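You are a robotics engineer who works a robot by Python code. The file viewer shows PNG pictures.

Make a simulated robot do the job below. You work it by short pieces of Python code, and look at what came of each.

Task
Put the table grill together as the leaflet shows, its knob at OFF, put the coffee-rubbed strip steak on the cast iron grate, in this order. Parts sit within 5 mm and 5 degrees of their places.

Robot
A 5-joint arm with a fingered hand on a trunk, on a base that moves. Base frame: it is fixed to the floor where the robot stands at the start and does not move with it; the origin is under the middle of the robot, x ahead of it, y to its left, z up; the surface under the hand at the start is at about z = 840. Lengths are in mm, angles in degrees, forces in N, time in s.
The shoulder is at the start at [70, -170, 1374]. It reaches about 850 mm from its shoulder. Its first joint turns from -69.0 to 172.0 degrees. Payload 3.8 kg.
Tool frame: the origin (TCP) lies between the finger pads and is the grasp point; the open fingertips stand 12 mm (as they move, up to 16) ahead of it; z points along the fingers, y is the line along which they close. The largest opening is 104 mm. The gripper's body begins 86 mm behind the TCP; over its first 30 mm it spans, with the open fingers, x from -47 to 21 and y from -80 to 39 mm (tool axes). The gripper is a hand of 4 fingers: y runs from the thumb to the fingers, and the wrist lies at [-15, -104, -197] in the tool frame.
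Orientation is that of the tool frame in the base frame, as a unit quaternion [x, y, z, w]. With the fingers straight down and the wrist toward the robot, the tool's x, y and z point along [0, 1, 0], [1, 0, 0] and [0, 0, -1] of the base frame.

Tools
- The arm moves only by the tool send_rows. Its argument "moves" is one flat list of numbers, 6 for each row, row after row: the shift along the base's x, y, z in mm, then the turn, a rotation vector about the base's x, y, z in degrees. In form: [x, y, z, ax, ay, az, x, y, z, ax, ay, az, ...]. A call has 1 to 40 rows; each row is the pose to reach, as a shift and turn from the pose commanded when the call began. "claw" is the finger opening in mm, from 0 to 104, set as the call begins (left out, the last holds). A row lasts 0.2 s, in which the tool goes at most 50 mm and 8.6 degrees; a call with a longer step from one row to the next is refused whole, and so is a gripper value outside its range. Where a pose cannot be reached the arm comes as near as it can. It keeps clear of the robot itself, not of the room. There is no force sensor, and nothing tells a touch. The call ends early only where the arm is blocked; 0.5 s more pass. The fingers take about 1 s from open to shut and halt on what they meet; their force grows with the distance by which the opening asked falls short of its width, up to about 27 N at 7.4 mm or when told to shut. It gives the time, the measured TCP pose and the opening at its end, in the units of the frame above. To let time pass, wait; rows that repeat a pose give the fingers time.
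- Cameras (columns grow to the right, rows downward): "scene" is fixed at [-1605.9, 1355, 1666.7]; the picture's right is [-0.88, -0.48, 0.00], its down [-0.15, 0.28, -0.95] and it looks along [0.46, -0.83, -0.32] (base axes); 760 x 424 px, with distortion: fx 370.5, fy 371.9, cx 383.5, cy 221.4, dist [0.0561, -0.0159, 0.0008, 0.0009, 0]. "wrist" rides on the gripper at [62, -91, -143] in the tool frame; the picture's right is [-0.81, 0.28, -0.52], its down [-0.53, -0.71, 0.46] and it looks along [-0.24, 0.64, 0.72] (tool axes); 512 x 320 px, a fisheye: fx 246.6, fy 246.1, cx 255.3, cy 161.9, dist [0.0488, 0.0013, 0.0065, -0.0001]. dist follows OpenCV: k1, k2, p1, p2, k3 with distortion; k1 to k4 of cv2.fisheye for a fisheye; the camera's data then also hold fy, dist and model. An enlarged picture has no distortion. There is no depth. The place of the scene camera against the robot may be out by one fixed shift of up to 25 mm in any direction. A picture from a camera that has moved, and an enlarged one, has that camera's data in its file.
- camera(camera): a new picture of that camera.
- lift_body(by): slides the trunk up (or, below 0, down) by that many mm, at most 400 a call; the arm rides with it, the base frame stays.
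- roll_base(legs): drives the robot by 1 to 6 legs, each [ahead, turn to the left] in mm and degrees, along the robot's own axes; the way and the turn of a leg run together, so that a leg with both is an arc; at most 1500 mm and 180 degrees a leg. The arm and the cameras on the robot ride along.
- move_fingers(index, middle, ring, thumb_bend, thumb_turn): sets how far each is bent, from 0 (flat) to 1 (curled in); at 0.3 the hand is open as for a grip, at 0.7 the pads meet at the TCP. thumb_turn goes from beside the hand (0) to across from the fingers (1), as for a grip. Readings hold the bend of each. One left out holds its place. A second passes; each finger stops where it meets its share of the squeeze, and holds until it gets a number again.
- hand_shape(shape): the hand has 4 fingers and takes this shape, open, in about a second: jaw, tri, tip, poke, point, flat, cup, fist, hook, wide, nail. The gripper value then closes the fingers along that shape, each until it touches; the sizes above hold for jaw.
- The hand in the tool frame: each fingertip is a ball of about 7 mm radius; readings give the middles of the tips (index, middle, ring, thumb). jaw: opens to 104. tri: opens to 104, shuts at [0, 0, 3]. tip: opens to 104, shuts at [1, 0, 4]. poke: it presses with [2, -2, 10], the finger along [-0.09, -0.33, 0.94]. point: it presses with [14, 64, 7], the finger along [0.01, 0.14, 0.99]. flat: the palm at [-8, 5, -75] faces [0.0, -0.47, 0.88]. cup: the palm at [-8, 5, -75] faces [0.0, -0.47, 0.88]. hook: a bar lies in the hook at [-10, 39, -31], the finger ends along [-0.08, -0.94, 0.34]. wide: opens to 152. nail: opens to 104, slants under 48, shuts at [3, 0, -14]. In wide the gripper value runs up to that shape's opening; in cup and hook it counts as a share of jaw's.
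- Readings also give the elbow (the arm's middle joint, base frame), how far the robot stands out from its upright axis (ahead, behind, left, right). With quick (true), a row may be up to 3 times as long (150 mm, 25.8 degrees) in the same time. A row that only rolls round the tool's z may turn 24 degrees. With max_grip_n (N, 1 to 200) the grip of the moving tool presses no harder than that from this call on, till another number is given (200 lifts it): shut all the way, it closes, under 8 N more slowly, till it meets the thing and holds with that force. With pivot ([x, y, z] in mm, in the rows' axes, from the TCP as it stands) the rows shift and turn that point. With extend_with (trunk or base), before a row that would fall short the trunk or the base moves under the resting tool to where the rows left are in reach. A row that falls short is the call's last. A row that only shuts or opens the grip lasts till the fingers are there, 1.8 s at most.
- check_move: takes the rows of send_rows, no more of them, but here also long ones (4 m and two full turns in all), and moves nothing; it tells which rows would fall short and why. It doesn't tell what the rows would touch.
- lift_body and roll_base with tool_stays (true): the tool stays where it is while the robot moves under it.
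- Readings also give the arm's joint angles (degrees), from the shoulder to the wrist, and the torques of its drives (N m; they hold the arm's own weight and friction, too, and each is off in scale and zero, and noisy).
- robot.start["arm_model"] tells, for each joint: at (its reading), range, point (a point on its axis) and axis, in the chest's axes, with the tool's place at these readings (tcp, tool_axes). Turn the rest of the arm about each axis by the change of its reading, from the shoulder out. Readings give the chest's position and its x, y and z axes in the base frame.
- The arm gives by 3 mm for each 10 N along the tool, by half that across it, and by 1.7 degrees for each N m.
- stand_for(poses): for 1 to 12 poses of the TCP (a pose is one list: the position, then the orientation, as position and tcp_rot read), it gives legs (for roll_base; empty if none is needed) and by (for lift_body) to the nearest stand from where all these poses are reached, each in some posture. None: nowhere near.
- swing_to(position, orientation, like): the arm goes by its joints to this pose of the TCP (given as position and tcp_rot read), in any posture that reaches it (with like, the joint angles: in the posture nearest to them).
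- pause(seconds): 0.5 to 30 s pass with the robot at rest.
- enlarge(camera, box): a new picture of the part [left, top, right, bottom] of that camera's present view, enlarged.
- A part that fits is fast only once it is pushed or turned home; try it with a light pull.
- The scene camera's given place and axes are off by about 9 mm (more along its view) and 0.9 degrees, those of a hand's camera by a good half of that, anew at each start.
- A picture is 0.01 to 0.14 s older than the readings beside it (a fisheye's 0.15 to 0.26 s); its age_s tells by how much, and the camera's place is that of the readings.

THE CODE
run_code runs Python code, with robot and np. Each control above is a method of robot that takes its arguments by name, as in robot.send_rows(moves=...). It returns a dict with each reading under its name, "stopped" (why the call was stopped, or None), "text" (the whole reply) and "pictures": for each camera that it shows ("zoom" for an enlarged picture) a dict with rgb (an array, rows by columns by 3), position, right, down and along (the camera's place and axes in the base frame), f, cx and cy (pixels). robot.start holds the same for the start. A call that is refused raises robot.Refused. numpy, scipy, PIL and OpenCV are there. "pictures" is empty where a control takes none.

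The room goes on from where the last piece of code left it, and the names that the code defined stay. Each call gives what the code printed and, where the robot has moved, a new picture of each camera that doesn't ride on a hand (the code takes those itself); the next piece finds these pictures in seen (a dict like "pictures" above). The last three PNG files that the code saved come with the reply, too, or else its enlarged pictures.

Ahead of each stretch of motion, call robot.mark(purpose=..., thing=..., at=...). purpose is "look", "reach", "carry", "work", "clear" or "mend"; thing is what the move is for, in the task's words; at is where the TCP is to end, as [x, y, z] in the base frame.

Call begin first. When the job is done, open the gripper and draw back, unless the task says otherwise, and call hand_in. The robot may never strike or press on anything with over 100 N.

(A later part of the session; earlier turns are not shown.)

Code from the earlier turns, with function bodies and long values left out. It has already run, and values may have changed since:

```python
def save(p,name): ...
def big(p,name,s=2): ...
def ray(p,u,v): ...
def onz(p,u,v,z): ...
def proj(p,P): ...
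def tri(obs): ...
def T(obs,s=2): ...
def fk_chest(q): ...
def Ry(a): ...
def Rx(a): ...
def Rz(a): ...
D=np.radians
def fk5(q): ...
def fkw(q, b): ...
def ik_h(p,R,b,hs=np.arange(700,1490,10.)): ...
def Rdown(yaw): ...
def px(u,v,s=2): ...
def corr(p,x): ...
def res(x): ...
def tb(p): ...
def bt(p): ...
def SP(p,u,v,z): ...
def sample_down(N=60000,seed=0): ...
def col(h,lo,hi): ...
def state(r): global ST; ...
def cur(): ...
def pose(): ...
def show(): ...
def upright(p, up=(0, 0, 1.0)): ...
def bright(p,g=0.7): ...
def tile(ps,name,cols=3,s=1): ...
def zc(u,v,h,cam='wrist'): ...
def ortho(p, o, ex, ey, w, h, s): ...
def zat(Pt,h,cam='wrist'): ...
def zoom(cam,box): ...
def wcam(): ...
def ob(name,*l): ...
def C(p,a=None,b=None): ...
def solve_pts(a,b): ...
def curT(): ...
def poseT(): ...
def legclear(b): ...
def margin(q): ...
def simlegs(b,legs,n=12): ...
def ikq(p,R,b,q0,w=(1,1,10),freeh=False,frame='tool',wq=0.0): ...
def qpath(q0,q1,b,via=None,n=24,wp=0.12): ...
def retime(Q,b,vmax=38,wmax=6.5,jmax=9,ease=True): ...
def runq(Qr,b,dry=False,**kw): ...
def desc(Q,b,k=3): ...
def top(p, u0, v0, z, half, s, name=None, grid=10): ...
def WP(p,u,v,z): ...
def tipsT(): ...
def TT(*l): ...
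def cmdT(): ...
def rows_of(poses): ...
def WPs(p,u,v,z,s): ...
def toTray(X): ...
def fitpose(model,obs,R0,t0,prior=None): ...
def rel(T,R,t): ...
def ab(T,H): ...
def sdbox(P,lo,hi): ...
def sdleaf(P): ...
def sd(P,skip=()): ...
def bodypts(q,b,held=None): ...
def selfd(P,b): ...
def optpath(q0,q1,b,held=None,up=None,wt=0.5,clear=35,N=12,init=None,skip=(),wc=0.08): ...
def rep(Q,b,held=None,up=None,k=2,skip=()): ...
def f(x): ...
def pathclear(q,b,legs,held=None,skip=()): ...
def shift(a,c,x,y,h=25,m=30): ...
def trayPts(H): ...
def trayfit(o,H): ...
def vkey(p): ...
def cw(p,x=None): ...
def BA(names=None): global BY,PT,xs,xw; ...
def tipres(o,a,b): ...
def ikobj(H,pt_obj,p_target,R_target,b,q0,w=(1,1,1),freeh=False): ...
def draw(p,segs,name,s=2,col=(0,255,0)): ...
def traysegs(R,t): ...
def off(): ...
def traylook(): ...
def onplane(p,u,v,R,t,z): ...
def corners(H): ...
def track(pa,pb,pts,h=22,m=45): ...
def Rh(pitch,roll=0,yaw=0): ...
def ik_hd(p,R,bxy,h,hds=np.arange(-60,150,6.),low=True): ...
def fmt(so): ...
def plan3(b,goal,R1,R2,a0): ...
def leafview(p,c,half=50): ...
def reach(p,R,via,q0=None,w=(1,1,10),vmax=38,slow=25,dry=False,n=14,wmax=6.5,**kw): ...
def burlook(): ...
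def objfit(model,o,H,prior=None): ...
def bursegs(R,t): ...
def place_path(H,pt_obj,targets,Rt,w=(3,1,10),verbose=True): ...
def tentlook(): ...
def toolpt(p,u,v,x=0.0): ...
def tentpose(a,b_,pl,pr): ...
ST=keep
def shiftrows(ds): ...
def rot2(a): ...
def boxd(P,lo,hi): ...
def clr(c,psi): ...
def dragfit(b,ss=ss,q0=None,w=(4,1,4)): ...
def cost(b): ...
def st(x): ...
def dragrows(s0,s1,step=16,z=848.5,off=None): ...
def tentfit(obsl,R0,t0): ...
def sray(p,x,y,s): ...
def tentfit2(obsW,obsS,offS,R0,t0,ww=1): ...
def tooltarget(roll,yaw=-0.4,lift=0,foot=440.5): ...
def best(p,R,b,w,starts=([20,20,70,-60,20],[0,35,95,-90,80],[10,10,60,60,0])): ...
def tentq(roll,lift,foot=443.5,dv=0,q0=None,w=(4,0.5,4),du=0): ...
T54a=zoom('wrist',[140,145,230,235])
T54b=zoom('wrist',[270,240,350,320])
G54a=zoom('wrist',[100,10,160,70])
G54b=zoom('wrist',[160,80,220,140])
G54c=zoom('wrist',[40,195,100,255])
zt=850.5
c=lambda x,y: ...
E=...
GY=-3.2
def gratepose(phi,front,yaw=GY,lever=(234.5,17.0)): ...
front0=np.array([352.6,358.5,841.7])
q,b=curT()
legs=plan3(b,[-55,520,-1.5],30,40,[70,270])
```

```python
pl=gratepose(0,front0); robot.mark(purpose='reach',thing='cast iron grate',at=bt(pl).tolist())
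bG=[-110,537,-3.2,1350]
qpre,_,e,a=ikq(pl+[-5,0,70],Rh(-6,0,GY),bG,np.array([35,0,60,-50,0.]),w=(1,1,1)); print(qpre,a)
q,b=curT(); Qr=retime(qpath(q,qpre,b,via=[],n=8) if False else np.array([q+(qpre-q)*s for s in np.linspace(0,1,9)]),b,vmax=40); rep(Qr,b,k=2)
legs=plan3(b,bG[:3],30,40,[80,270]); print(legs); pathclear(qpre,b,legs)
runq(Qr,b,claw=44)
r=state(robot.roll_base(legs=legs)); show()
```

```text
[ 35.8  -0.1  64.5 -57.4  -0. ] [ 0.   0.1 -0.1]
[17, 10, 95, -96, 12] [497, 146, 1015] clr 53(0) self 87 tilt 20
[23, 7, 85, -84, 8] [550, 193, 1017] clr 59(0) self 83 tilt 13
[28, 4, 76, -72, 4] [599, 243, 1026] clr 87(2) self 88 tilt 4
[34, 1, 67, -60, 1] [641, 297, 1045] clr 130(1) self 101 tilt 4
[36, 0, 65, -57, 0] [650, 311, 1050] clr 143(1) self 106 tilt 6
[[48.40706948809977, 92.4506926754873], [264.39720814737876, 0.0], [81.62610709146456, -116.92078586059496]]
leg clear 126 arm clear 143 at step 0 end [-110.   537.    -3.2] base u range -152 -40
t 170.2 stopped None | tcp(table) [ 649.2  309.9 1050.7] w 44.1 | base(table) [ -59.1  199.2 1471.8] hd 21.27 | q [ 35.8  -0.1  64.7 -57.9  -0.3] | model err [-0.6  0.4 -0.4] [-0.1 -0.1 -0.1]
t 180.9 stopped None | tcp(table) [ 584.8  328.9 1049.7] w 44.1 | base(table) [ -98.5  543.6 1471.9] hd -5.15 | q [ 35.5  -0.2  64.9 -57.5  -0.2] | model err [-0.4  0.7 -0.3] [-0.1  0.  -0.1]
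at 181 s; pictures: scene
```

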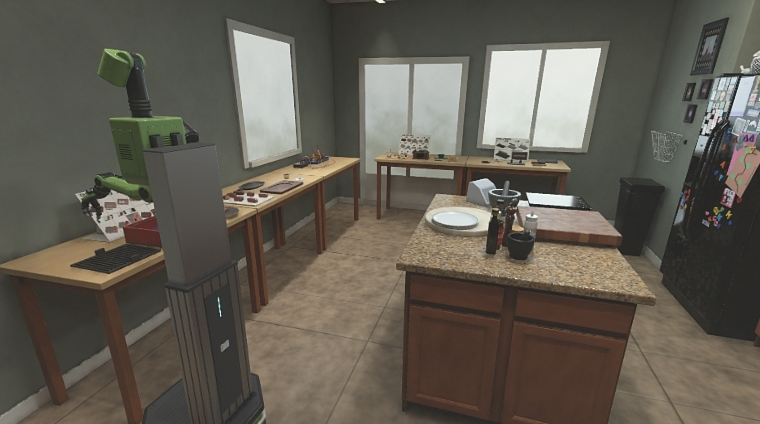

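```python
r=state(robot.lift_body(by=-112)); show()
q,b=curT()
for hd in (b[2],-3.8):
    bb=[b[0],b[1],hd,b[3]]; qq=q; o=[]
    for phi in (0,20,40,60,75,90):
        qq,_,e,a=ikq(gratepose(phi,front0),Rh(-phi-6,0,GY),bb,qq,w=(1,1,1)); o.append(np.round(a,1).tolist())
    print(hd,o)
W55=wcam(); big(bright(W55),'w.png',3)
G55=zat([587,346,860],45); big(bright(G55),'g.png',2)
```

```text
t 182.8 stopped None | tcp(table) [585.8 329.4 938.6] w 44.1 | base(table) [ -98.7  543.2 1359.2] hd -5.10 | q [ 35.6  -0.1  65.  -57.6  -0.2] | model err [-0.4 -0.9 -0.3] [-0.1 -0.  -0. ]
-5.09677834747576 [[-0.0, 0.1, -0.0], [0.0, -0.3, 0.2], [0.1, -1.1, 0.8], [0.1, -2.3, 2.0], [-0.2, -3.2, 3.4], [-0.5, -3.0, 3.6]]
-3.8 [[0.0, -0.2, 0.1], [0.0, -0.3, 0.2], [0.0, -0.4, 0.3], [0.0, -0.5, 0.4], [-0.0, -0.4, 0.4], [-0.0, -0.1, 0.1]]
at 183 s; pictures: scene, w.png, g.png
```

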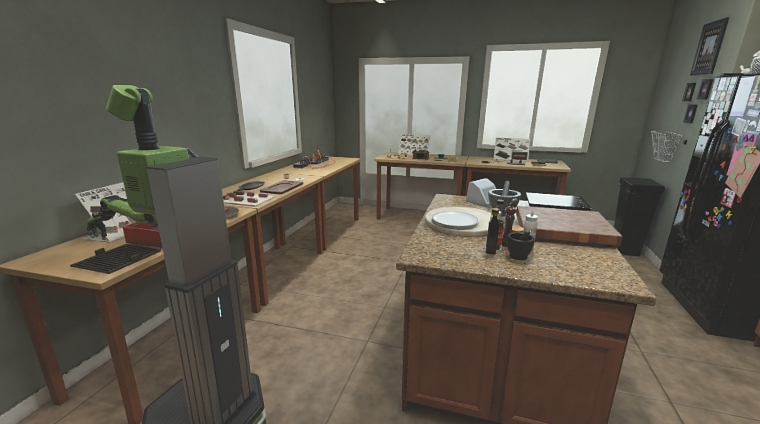

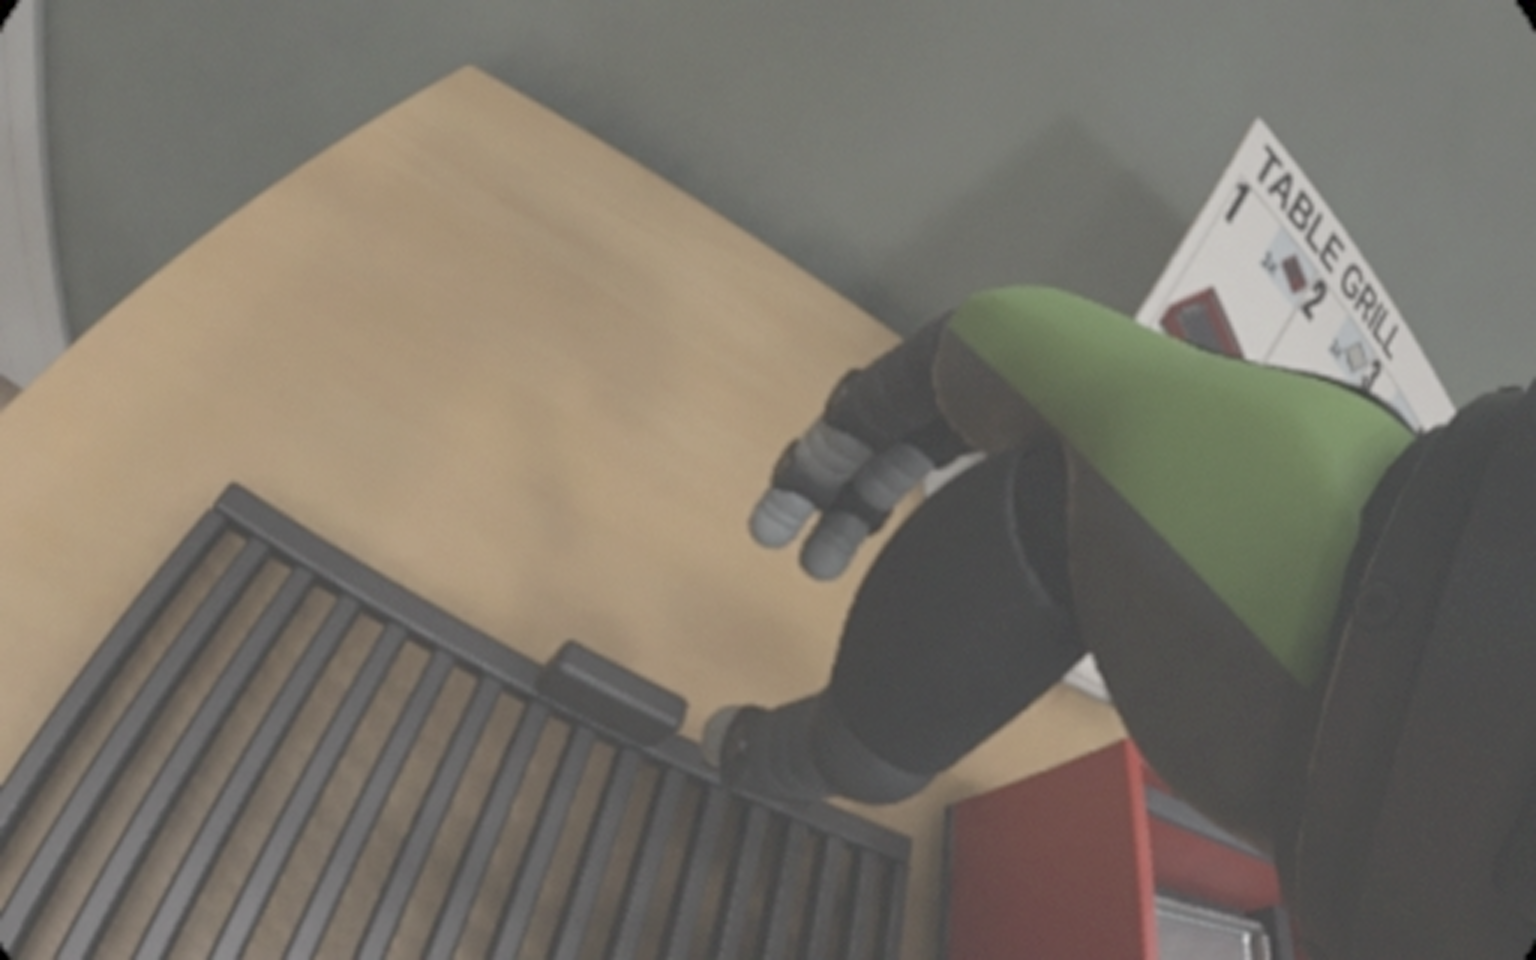

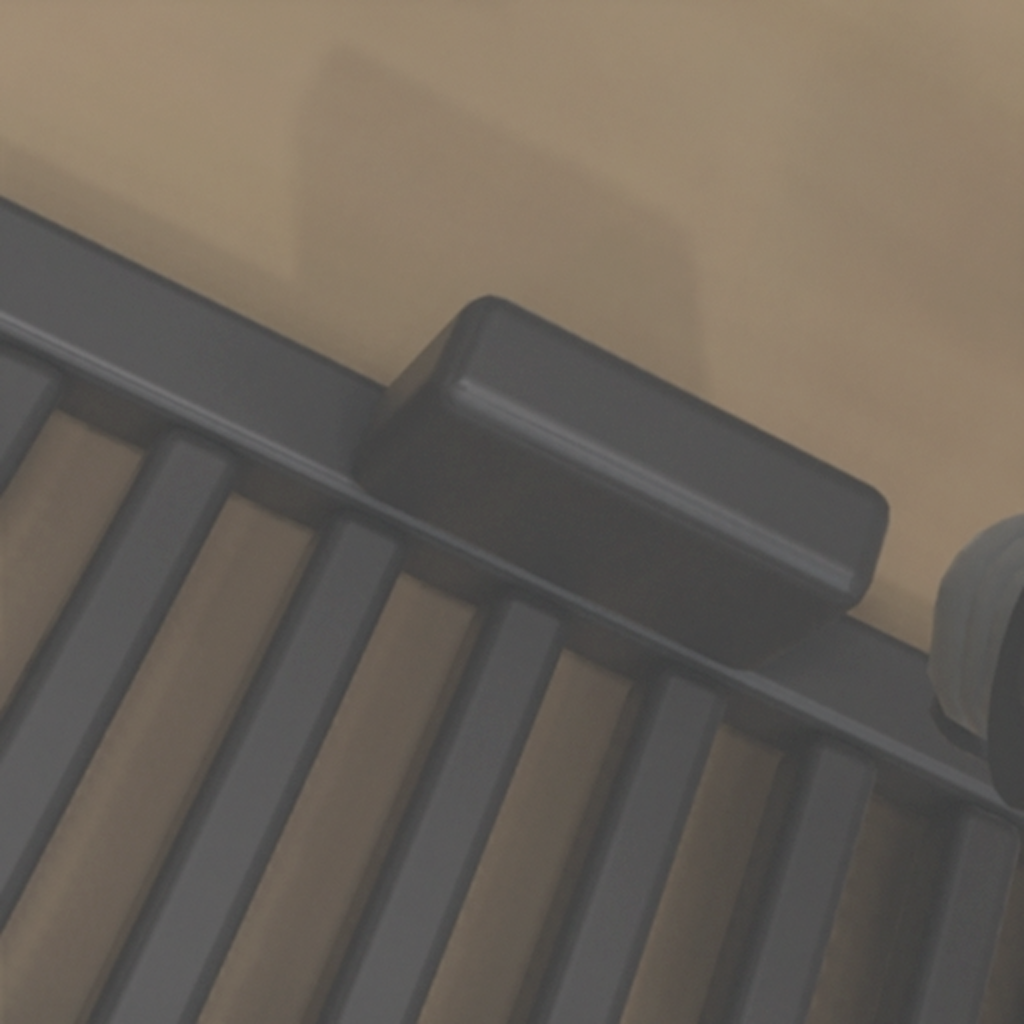

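```python
Rg=rot2(GY)
def gl(x,y,z,p=None,s=2): return (WPs(p or G55,x,y,z,s)[:2]-np.array([587,346]))@Rg
print('rail foot',gl(100,426,841.7),gl(440,590,841.7),gl(600,663,841.7))
for z in (847,848.5,850): print(z,'rail inner top',gl(100,378,z),gl(600,611,z),'outer',gl(100,243,z),'lug base',gl(350,478,z),gl(745,672,z))
for z in (866,869,872): print(z,'lug top',gl(450,394,z),gl(862,600,z),gl(487,290,z),gl(896,497,z))
print(WPs(W55,232,482,849,3),WPs(W55,913,840,849,3),poseT()[0]-cmdT())
```

```text
rail foot [-6.1 38.4] [-6.3  3.4] [ -6.  -13.9]
847 rail inner top [-4.5 40.8] [ -3.8 -10.6] outer [ 7.  46.9] lug base [-2.7 16.6] [ -2.9 -26.6]
848.5 rail inner top [-5.1 40.8] [ -4.4 -10.2] outer [ 6.2 47. ] lug base [-3.4 16.8] [ -3.6 -26. ]
850 rail inner top [-5.8 40.9] [-5.1 -9.8] outer [ 5.5 47. ] lug base [-4.1 17. ] [ -4.3 -25.5]
866 lug top [-0.6 14.7] [ -0.5 -28.8] [10.1 15.6] [ 10.5 -29.1]
869 lug top [-2.1 15.2] [ -2.1 -27.6] [ 8.4 16.2] [  8.8 -27.9]
872 lug top [-3.6 15.7] [ -3.6 -26.5] [ 6.8 16.7] [  7.1 -26.7]
[599.4 481.2 849. ] [584.6 202.  849. ] [0.8 0.5 0.6]
at 183 s; pictures: scene
```

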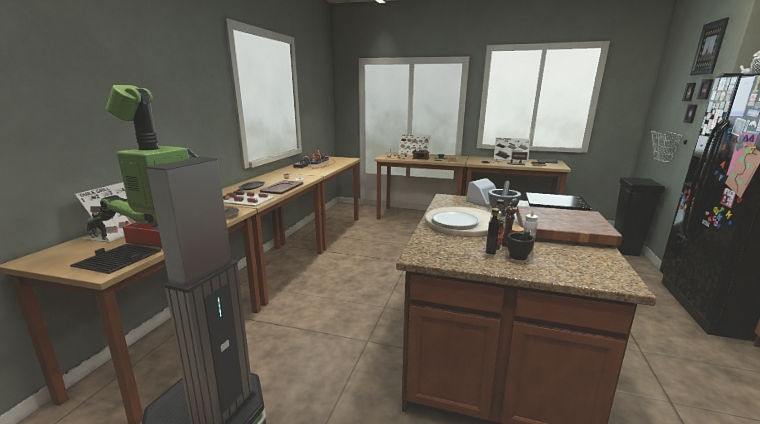

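```python
GY=-3.2
Q=reach([586.4,341,863],Rh(-4,0,-3.6),via=[[586,338,915],[586.4,341,890]],w=(1,1,1),vmax=24,claw=30)
print(tipsT(),ST['joint torques']); tq0=np.array(ST['joint torques'])
r=state(robot.send_rows(moves=shiftrows([[0,0,-0.5],[0,0,-1.5],[0,0,-1.5]]),claw=0,max_grip_n=200)); show(); print(tipsT(),ST['fingertips'],ST['joint torques'])
G56=zoom('wrist',[205,150,305,250]); big(bright(G56),'g.png',2)
```

```text
goal [ 38.4  -1.1  45.6 -43.   -1.2] pos err [-0. -0. -0.] rot err [-0.  0. -0.]
t 184.5 stopped None | tcp(table) [587.7 341.6 864.3] w 29.1 | base(table) [ -99.2  543.3 1360.2] hd -5.10 | q [ 38.6  -1.1  45.2 -43.   -1.1] | model err [-1.7 -0.2 -0.6] [-0.  -0.1 -0.2]
[[610.1 348.2 861.9]
 [609.5 331.9 862.2]
 [574.9 317.5 919.8]
 [565.5 342.3 859.4]] [15.99, -0.57, -0.99, 4.71, 0.07, 0.39, 0.07]
t 186.2 stopped None | tcp(table) [587.5 344.1 863.7] w 7.4 | base(table) [ -98.3  544.7 1359.7] hd -5.07 | q [ 38.7  -1.3  44.9 -42.6  -1.2] | model err [ 0.2  2.1 -0.6] [ 0.1 -0.  -0. ]
[[595.7 345.3 860.5]
 [594.8 331.8 860.4]
 [575.2 319.8 922.6]
 [575.8 342.5 861.1]] [[1.7, 7.9, 3.8], [-11.8, 7.8, 3.8], [-24.9, -6.7, -59.5], [-2.3, -11.7, 1.8]] [15.21, 0.43, -0.72, 4.63, 0.08, 0.63, 0.07]
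at 186 s; pictures: scene, g.png
```

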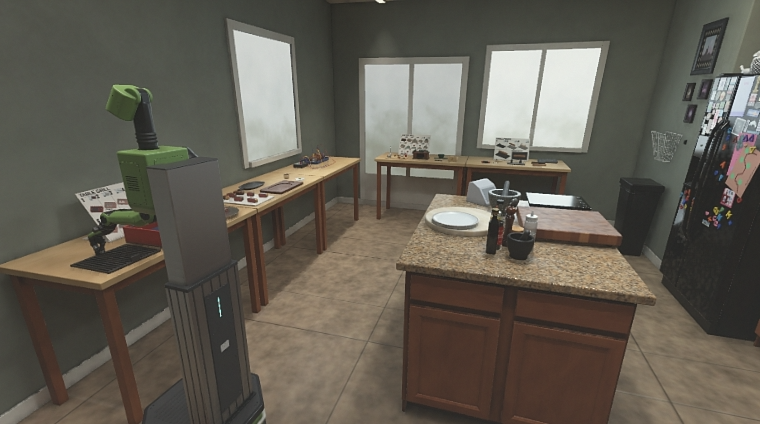

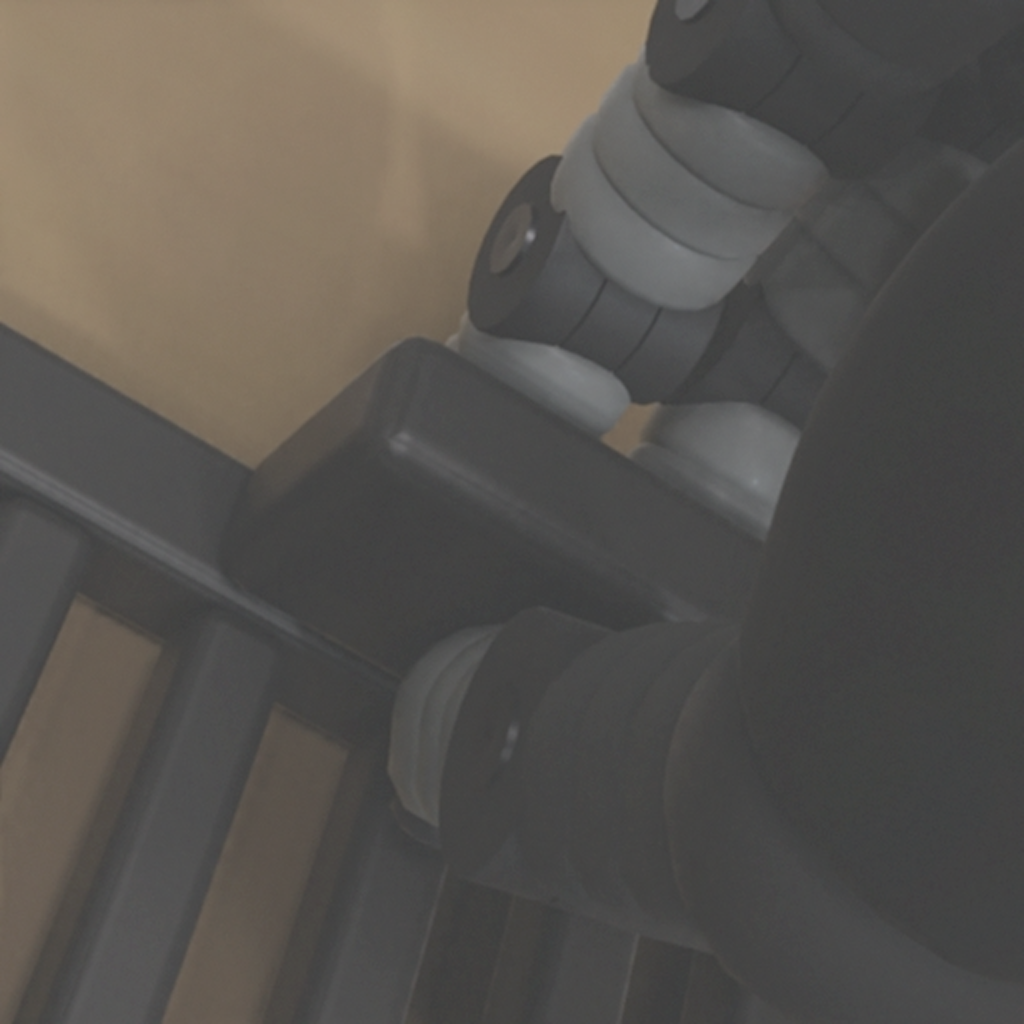

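```python
robot.mark(purpose='carry',thing='cast iron grate',at=bt([587,40,953]).tolist())
pc=cmdT(); LEV=(234.5,pc[2]-841.7); front0=pc-Rz(D(GY))@np.array([LEV[0],0,LEV[1]]); print(pc,front0)
def arcrows(phis,front,yaw=GY,extra=-4,w=(1,1,1),dp=None,q0=None):
    q,b=curT(); qq=q if q0 is None else q0; Qr=[]
    for i,phi in enumerate(phis):
        qq,_,e,a=ikq(gratepose(phi,front,yaw,LEV)+(0 if dp is None else dp[i]),Rh(-phi+extra,0,yaw-0.4),b,qq,w=w); Qr.append(qq)
    print('rot err',a,'pos err',e); return Qr,b
Qr,b=arcrows([1,3,6,8.5,10],front0); runq(Qr,b); print(ST['fingertips'],ST['joint torques'],poseT()[0]-cmdT())
G57=zoom('wrist',[205,150,305,250]); big(bright(G57),'g.png',2)
S57=zoom('scene',[60,225,160,280]); big(bright(S57),'s.png',2)
```

```text
[586.5 341.  861.3] [352.3 354.1 841.7]
rot err [ 0.  -0.2  0.1] pos err [0. 0. 0.]
t 187.7 stopped None | tcp(table) [579.4 340.3 901.2] w 4.7 | base(table) [ -98.6  543.3 1360.7] hd -5.10 | q [ 28.9  -1.2  65.1 -43.3  -1.3] | model err [-0.9  1.6  0.2] [-0.1  0.1  0. ]
[[6.3, 8.3, 3.5], [-11.8, 7.8, 3.8], [-24.9, -4.0, -65.3], [-2.7, -13.0, 2.2]] [22.4, -0.62, -0.99, 9.72, 0.04, 2.59, 0.17] [ 0.1 -0.9 -0.8]
at 188 s; pictures: scene, g.png, s.png
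```

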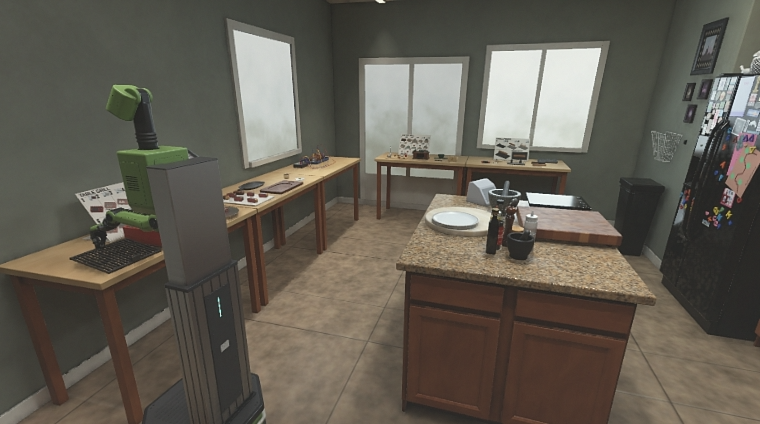

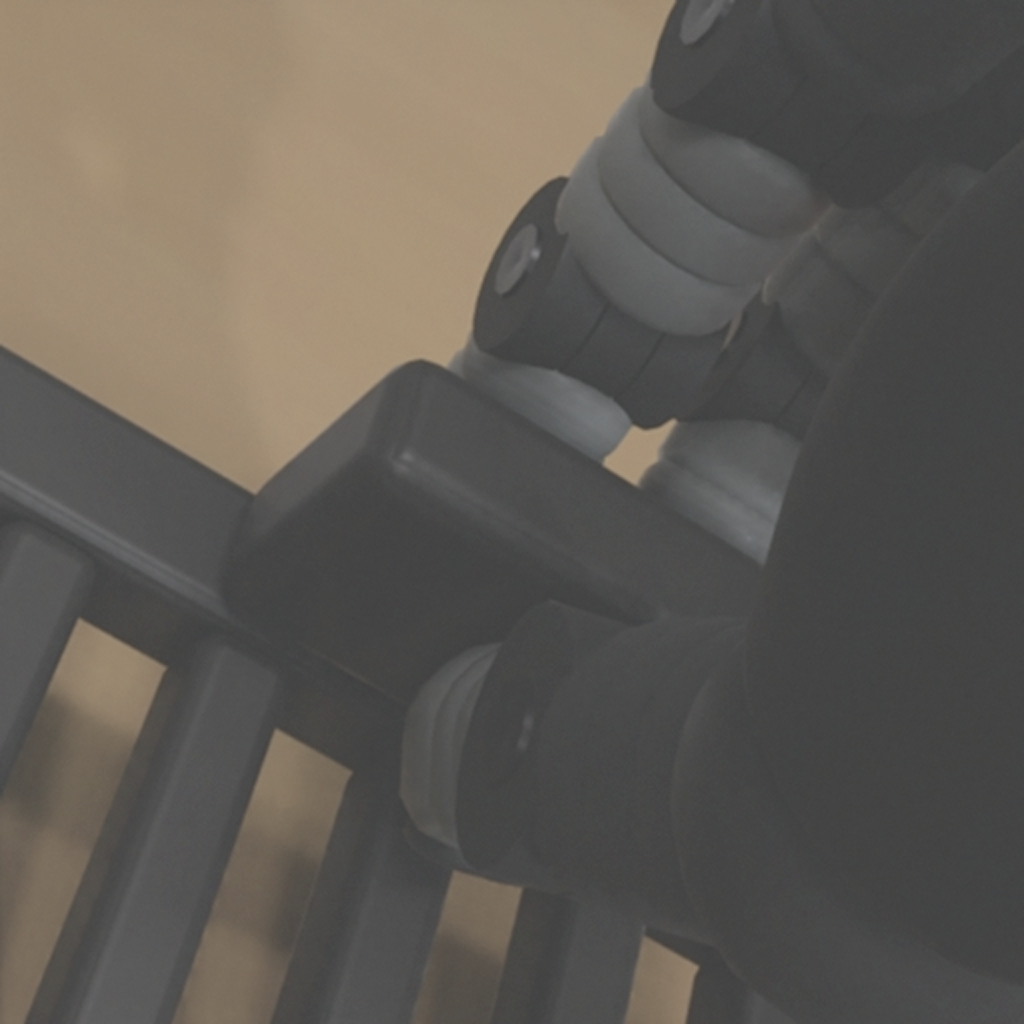

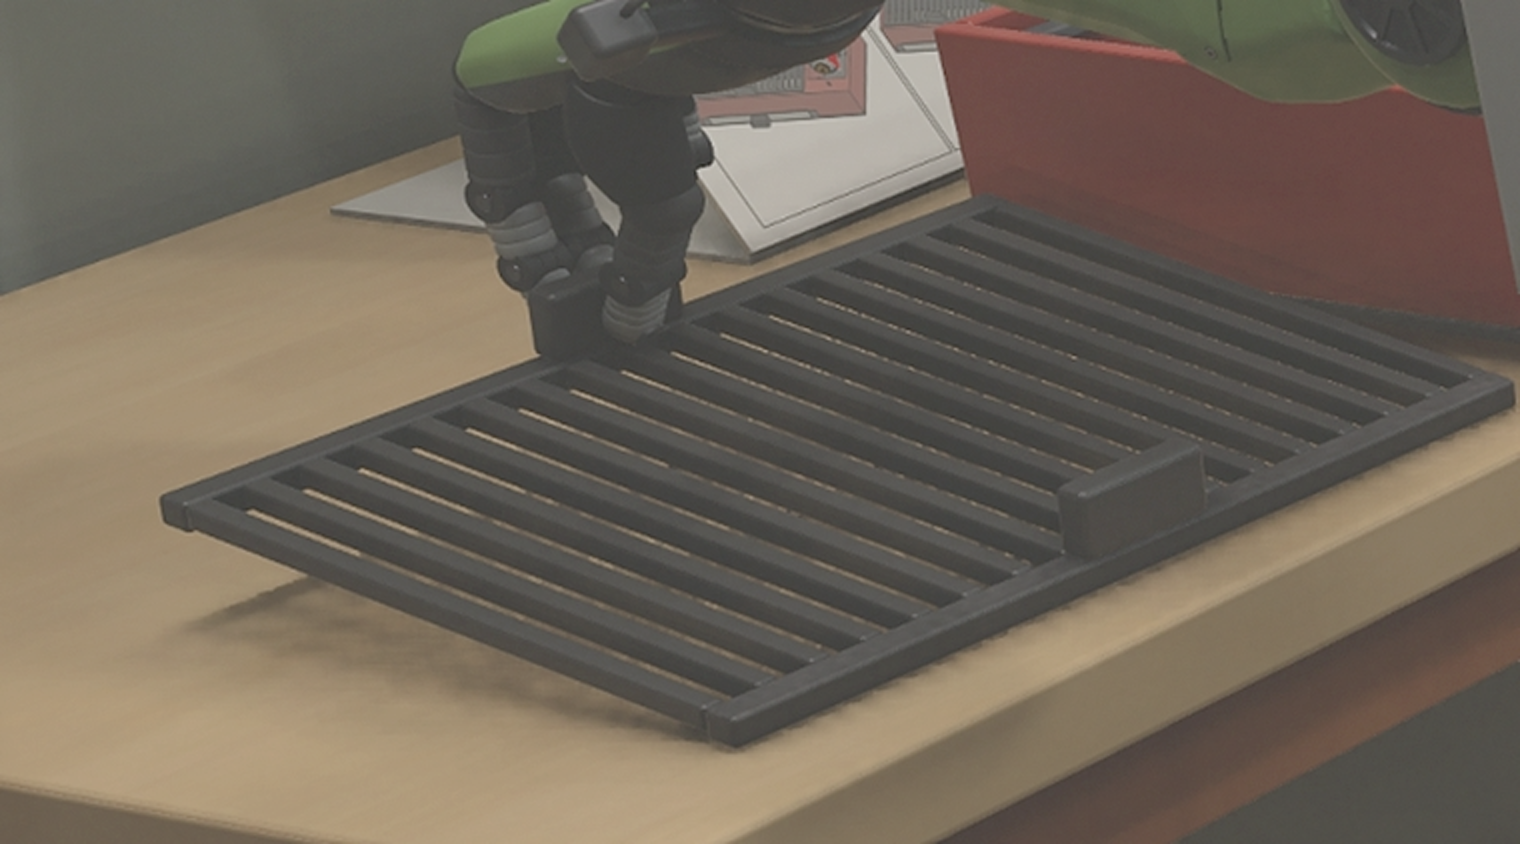

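```python
phis=[12,16,21,27,33,39,45,51,57,63,69,74,79,83,86]
dp=[np.array([12*(p-10)/76,-4*(p-10)/76,0]) for p in phis]
Qr,b=arcrows(phis,front0,dp=dp); runq(Qr,b); print(ST['fingertips'],ST['joint torques'],poseT()[0]-cmdT())
G58=zoom('wrist',[205,150,305,250]); big(bright(G58),'g.png',2)
S58=zoom('scene',[70,190,190,280]); big(bright(S58),'s.png',2)
```

```text
rot err [-0.1 -1.3  1.5] pos err [-0. -0. -0.]
t 191.2 stopped None | tcp(table) [ 360.9  350.1 1078.3] w 4.1 | base(table) [ -98.2  544.3 1359.4] hd -5.11 | q [-17.   -1.2 101.9  42.5   0.7] | model err [ 0.4  2.1 -0.6] [ 0.  -0.1 -0.1]
[[6.4, 7.0, 4.0], [-10.4, 7.8, 4.2], [-24.9, -4.0, -65.3], [-3.2, -14.0, 2.0]] [4.73, -0.38, -1.35, 7.44, 0.1, 1.72, 0.19] [ 0.  -0.6  1.7]
at 191 s; pictures: scene, g.png, s.png
```

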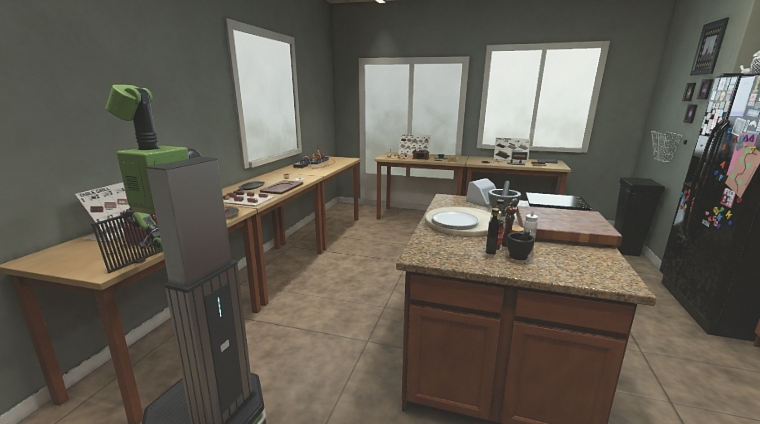

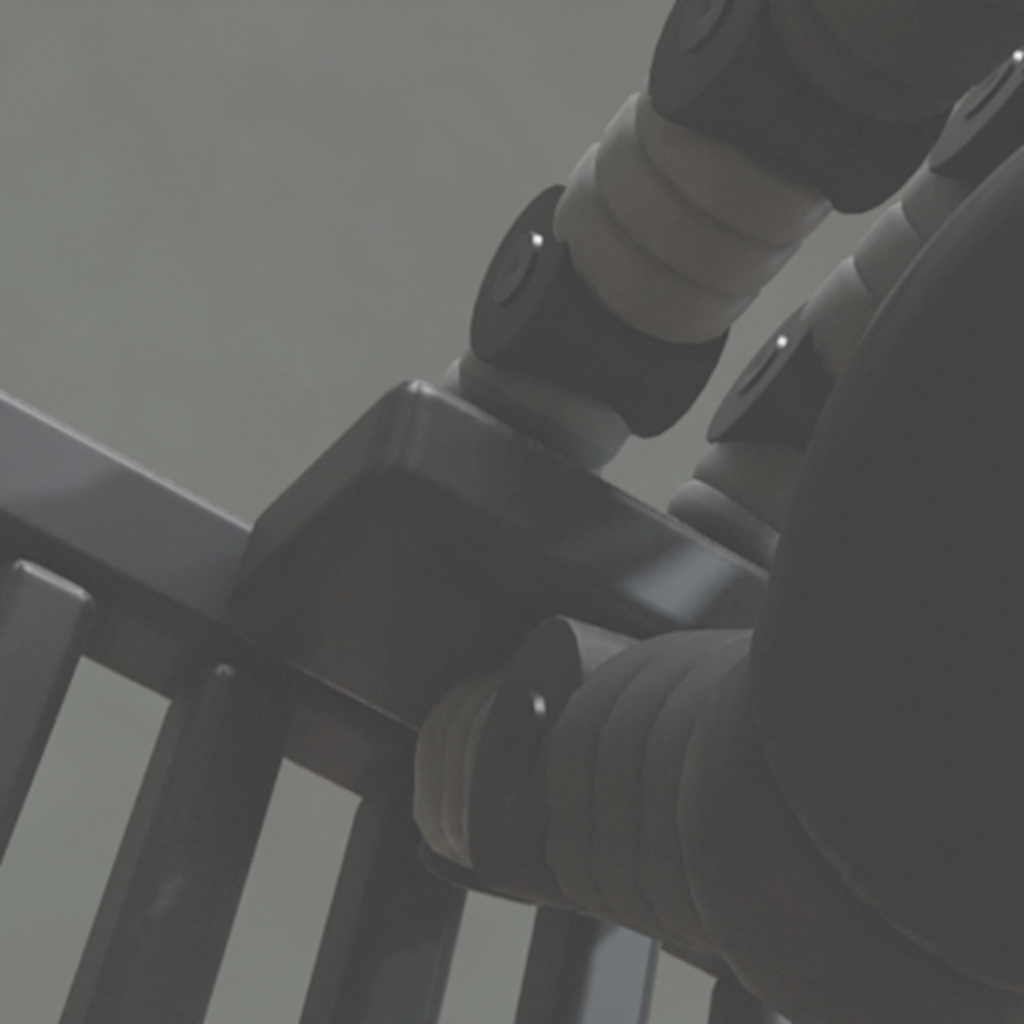

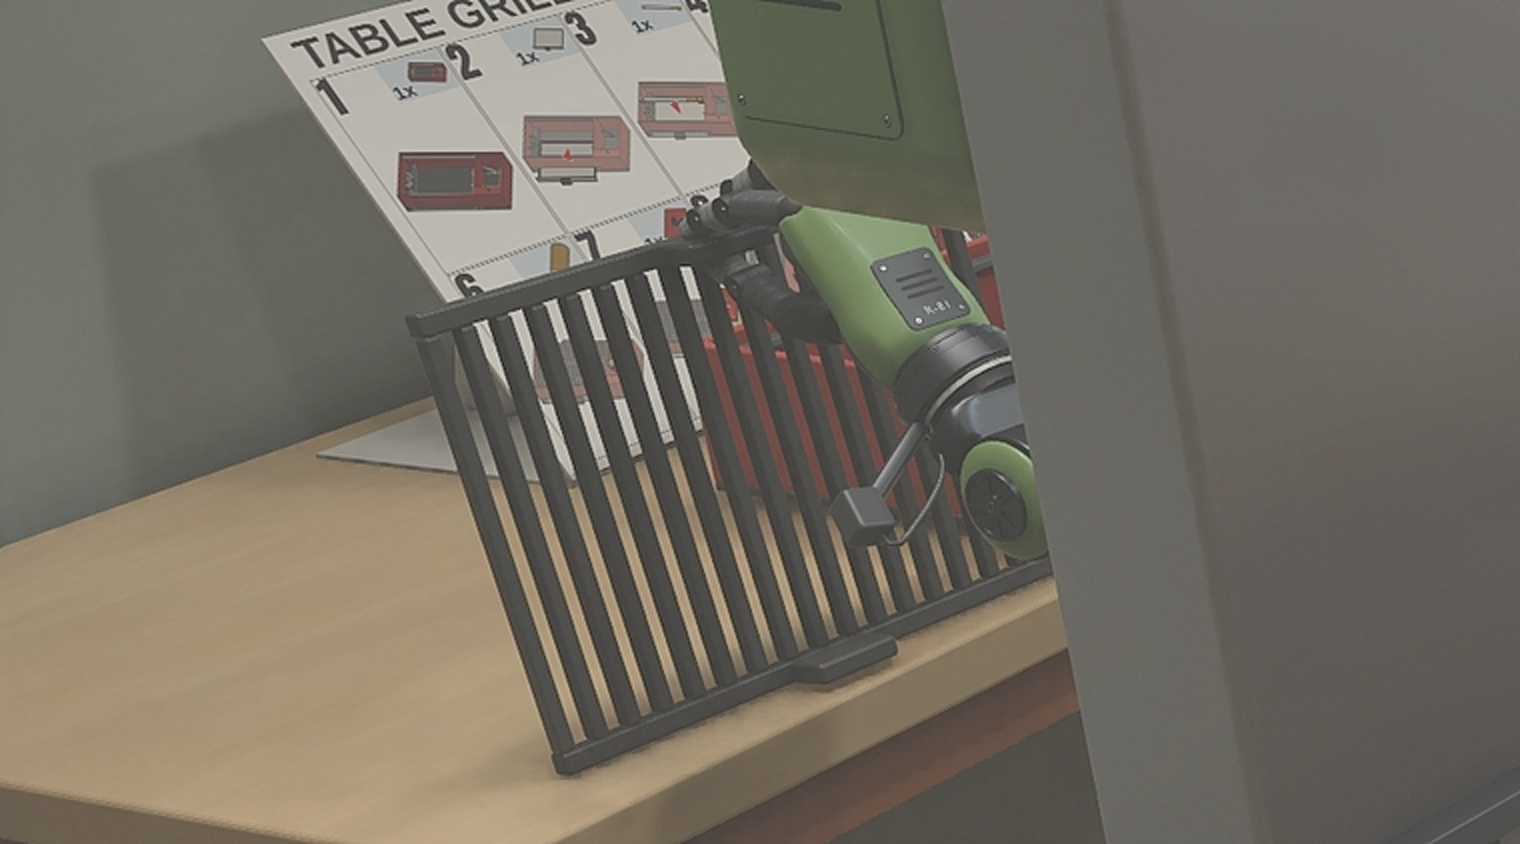

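```python
q,b=curT(); pc=cmdT(); Rc=poseT()[1]; qq=q; Qr=[]
for dz in (2,5,9,14,18):
    qq,_,e,a=ikq(pc+[0,0,dz],Rc,b,qq,w=(1,1,1)); Qr.append(qq)
runq(Qr,b); print(ST['fingertips'],ST['joint torques'],poseT()[0]-cmdT())
G59=zoom('wrist',[205,150,305,250]); big(bright(G59),'g.png',2)
S59=zoom('scene',[70,190,190,280]); big(bright(S59),'s.png',2)
```

```text
t 192.7 stopped None | tcp(table) [ 363.1  350.1 1092. ] w 3.8 | base(table) [ -97.4  542.5 1359.6] hd -5.10 | q [-17.6  -1.  105.7  38.8   0.7] | model err [-0.3 -0.8  0.6] [0.1 0.  0. ]
[[9.8, 3.1, 1.7], [-9.7, 4.1, 3.1], [-24.9, -4.0, -65.3], [-2.9, -16.8, 3.0]] [9.86, -1.14, -1.18, 12.09, 0.1, 4.41, 0.31] [ 1.7 -0.4 -2.6]
at 193 s; pictures: scene, g.png, s.png
```

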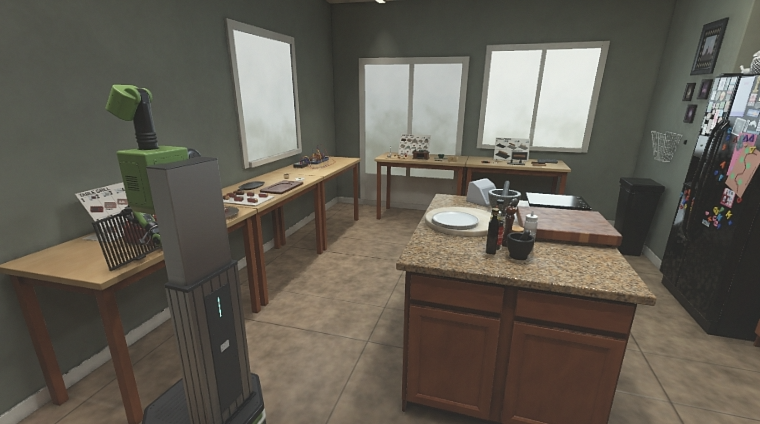

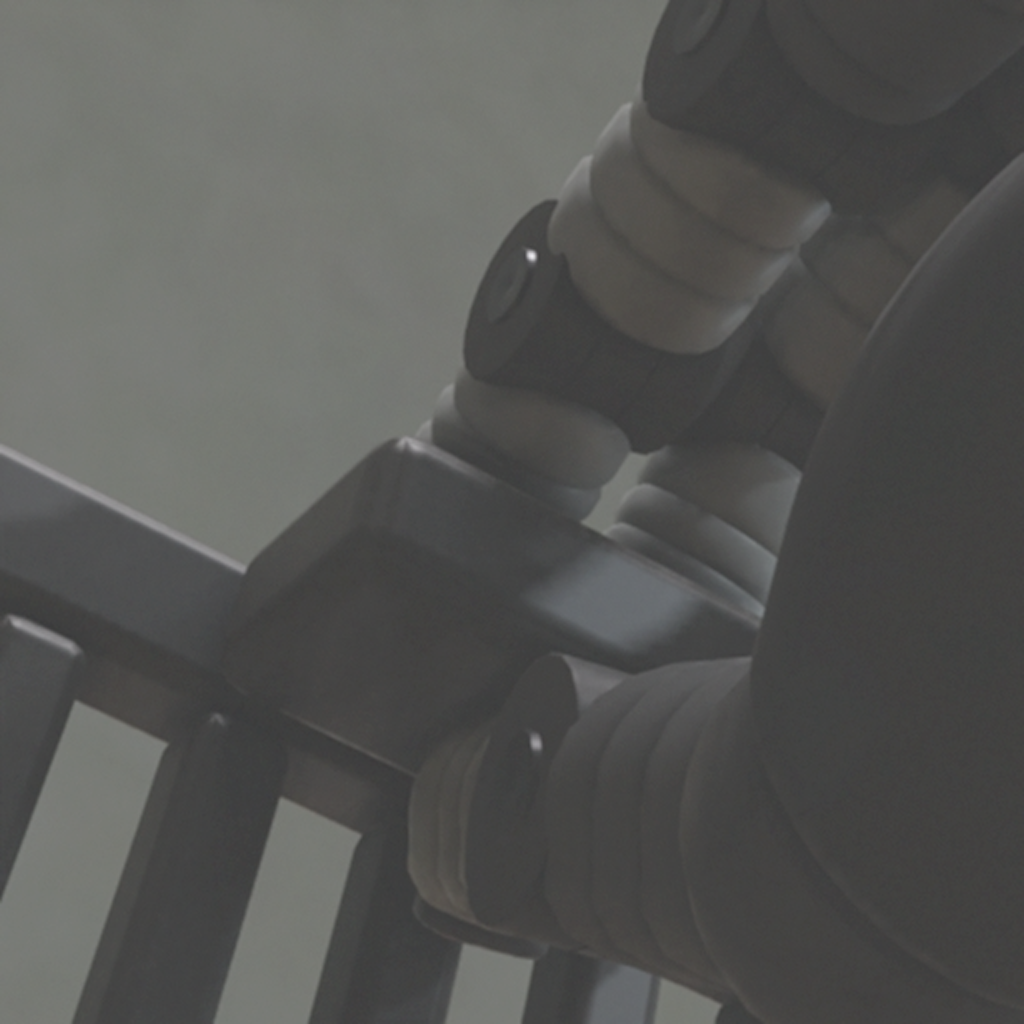

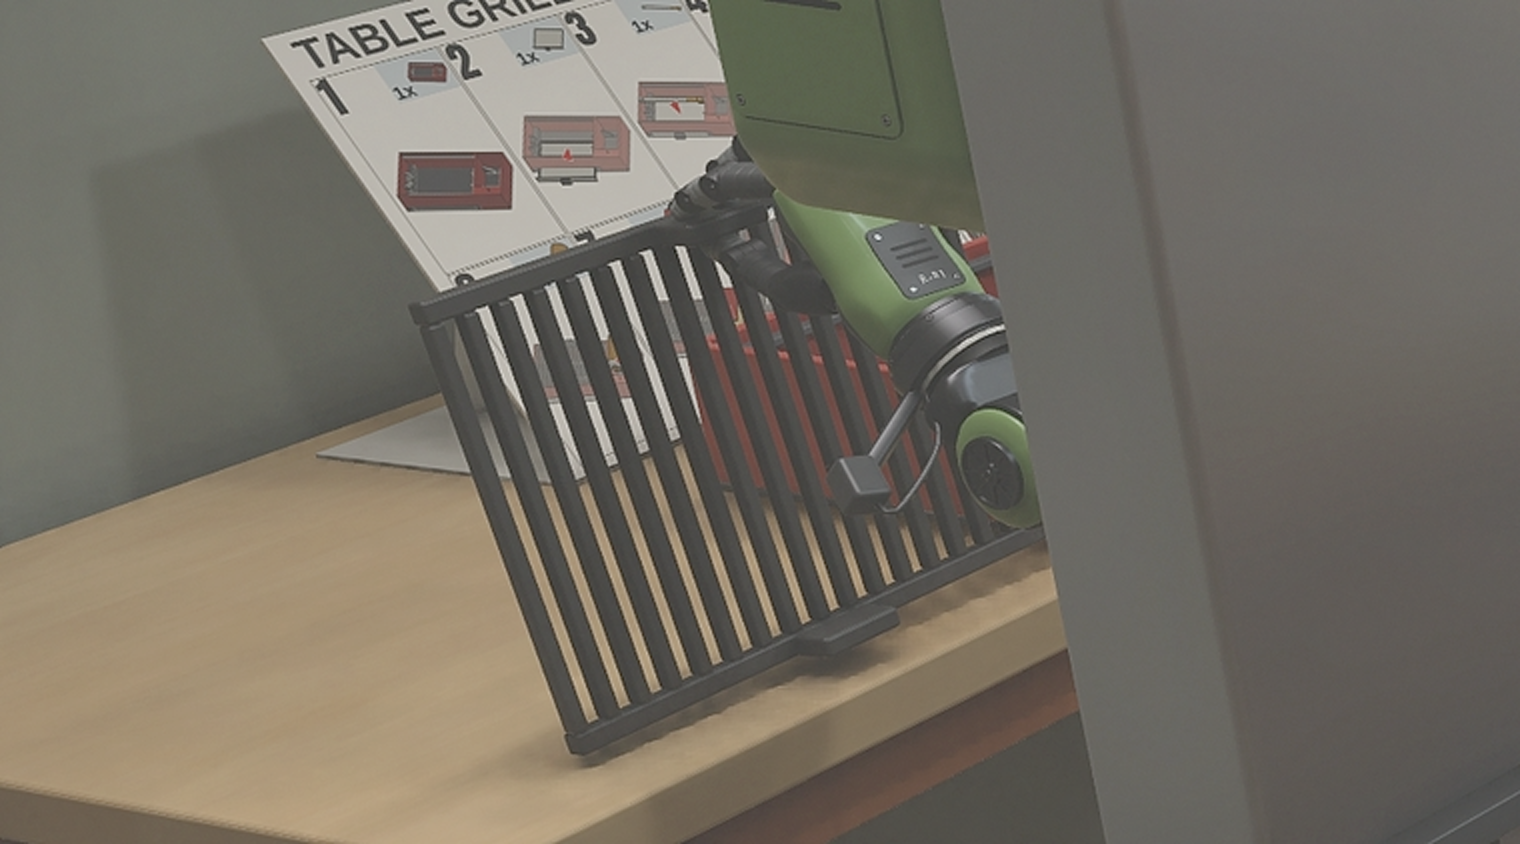

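```python
r=state(robot.lift_body(by=112)); show(); print(ST['fingertips'],ST['joint torques'])
G60=zoom('wrist',[205,150,305,250]); tile([bright(G59),bright(G60)],'g.png',2,1.5)
q,b=curT(); p,R=poseT()
GR=np.array([[x,y,z] for x in(0,120,240) for y in(-137,137) for z in(0,9)]+[[0,0,31]],float)
Rgr=Rz(D(GY))@Ry(D(-83)); tgr=p+[0,0,-7]-Rgr@np.array([234.5,0,19.6]); heldG=(GR@Rgr.T+tgr-p)@R; print(tgr)
legs=plan3(b,[-100,197.5,-0.4],40,40,[-90,280]); print(legs); pathclear(q,b,legs,heldG,skip=('grate',))
```

```text
t 194.6 stopped None | tcp(table) [ 363.2  348.1 1204.7] w 3.9 | base(table) [ -96.6  542.  1470.3] hd -5.10 | q [-17.6  -0.9 106.5  38.2   0.7] | model err [0.1 0.6 3.2] [-0.2 -0.3 -0.1]
[[7.5, 4.0, 1.9], [-9.7, 4.1, 3.1], [-24.9, -4.0, -65.3], [-2.3, -15.6, 2.4]] [10.32, -0.69, -0.94, 12.25, 0.06, 4.26, 0.35]
[354.1 348.6 962.6]
[[71.48281677864244, -102.39159272807896], [252.3135229375013, 0.0], [74.76178663463564, 107.08837107555472]]
leg clear 62 arm clear 23 at step 35 end [-100.   197.5   -0.4] base u range -140 -60
at 195 s; pictures: scene, g.png
```

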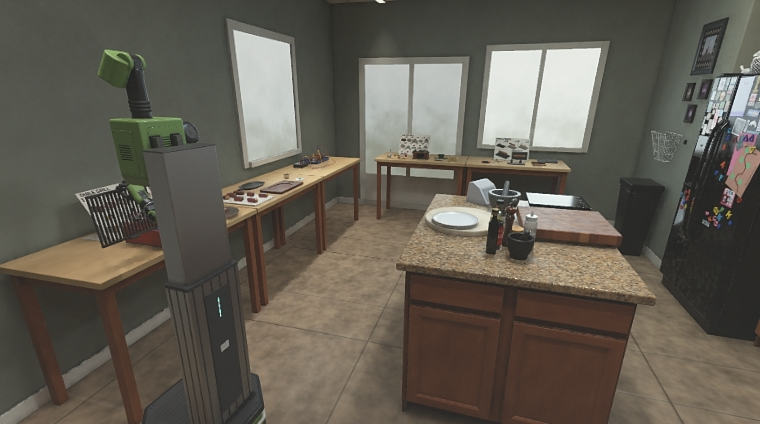

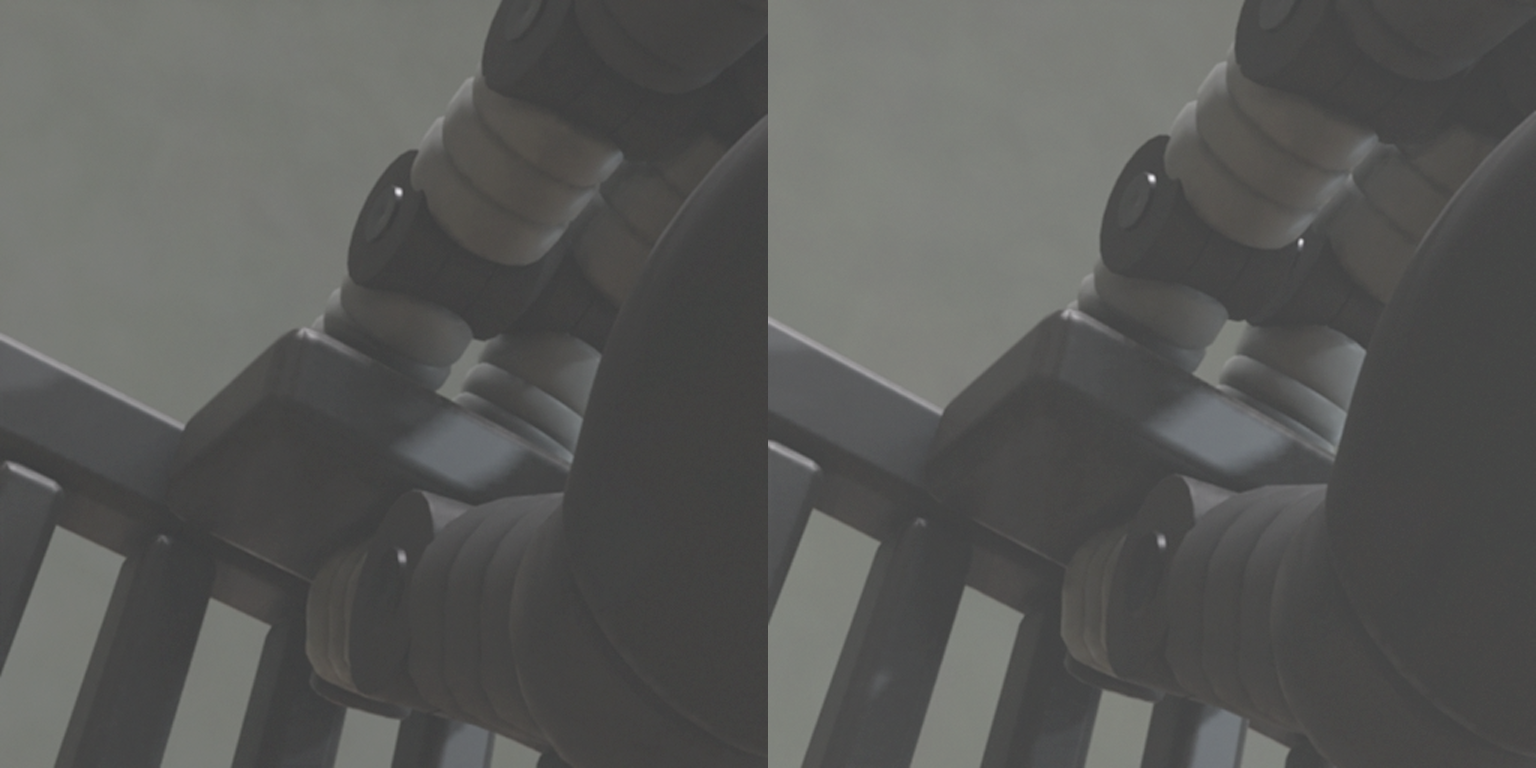

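```python
legs=plan3(b,[-95,197.5,-0.4],20,20,[-90,300]); print(legs); pathclear(q,b,legs,heldG,skip=('grate',))
r=state(robot.roll_base(legs=legs)); show(); print(ST['fingertips'],ST['joint torques'])
G61=zoom('wrist',[205,150,305,250]); tile([bright(G60),bright(G61)],'g.png',2,1.5)
W61=wcam(); big(bright(W61),'w.png',3)
S61=zoom('scene',[110,160,230,255]); big(bright(S61),'s.png',2)
```

```text
[[32.03663234825263, -91.77819116835818], [301.9957958093, 0.0], [33.67611727624924, 96.47496951583393]]
leg clear 78 arm clear 23 at step 34 end [-95.  197.5  -0.4] base u range -115 -78
t 204.6 stopped None | tcp(table) [ 368.4   27.8 1204.9] w 4.6 | base(table) [-100.5  197.4 1468.9] hd -1.95 | q [-17.6  -1.  106.4  38.3   0.6] | model err [0.6 2.1 1.1] [ 0.1 -0.1  0.1]
[[7.2, 6.4, 3.2], [-9.5, 7.0, 4.0], [-24.9, -4.0, -65.3], [-1.7, -14.6, 2.4]] [9.35, -0.78, -1.1, 11.91, 0.07, 4.23, 0.36]
at 205 s; pictures: scene, g.png, w.png, s.png
```

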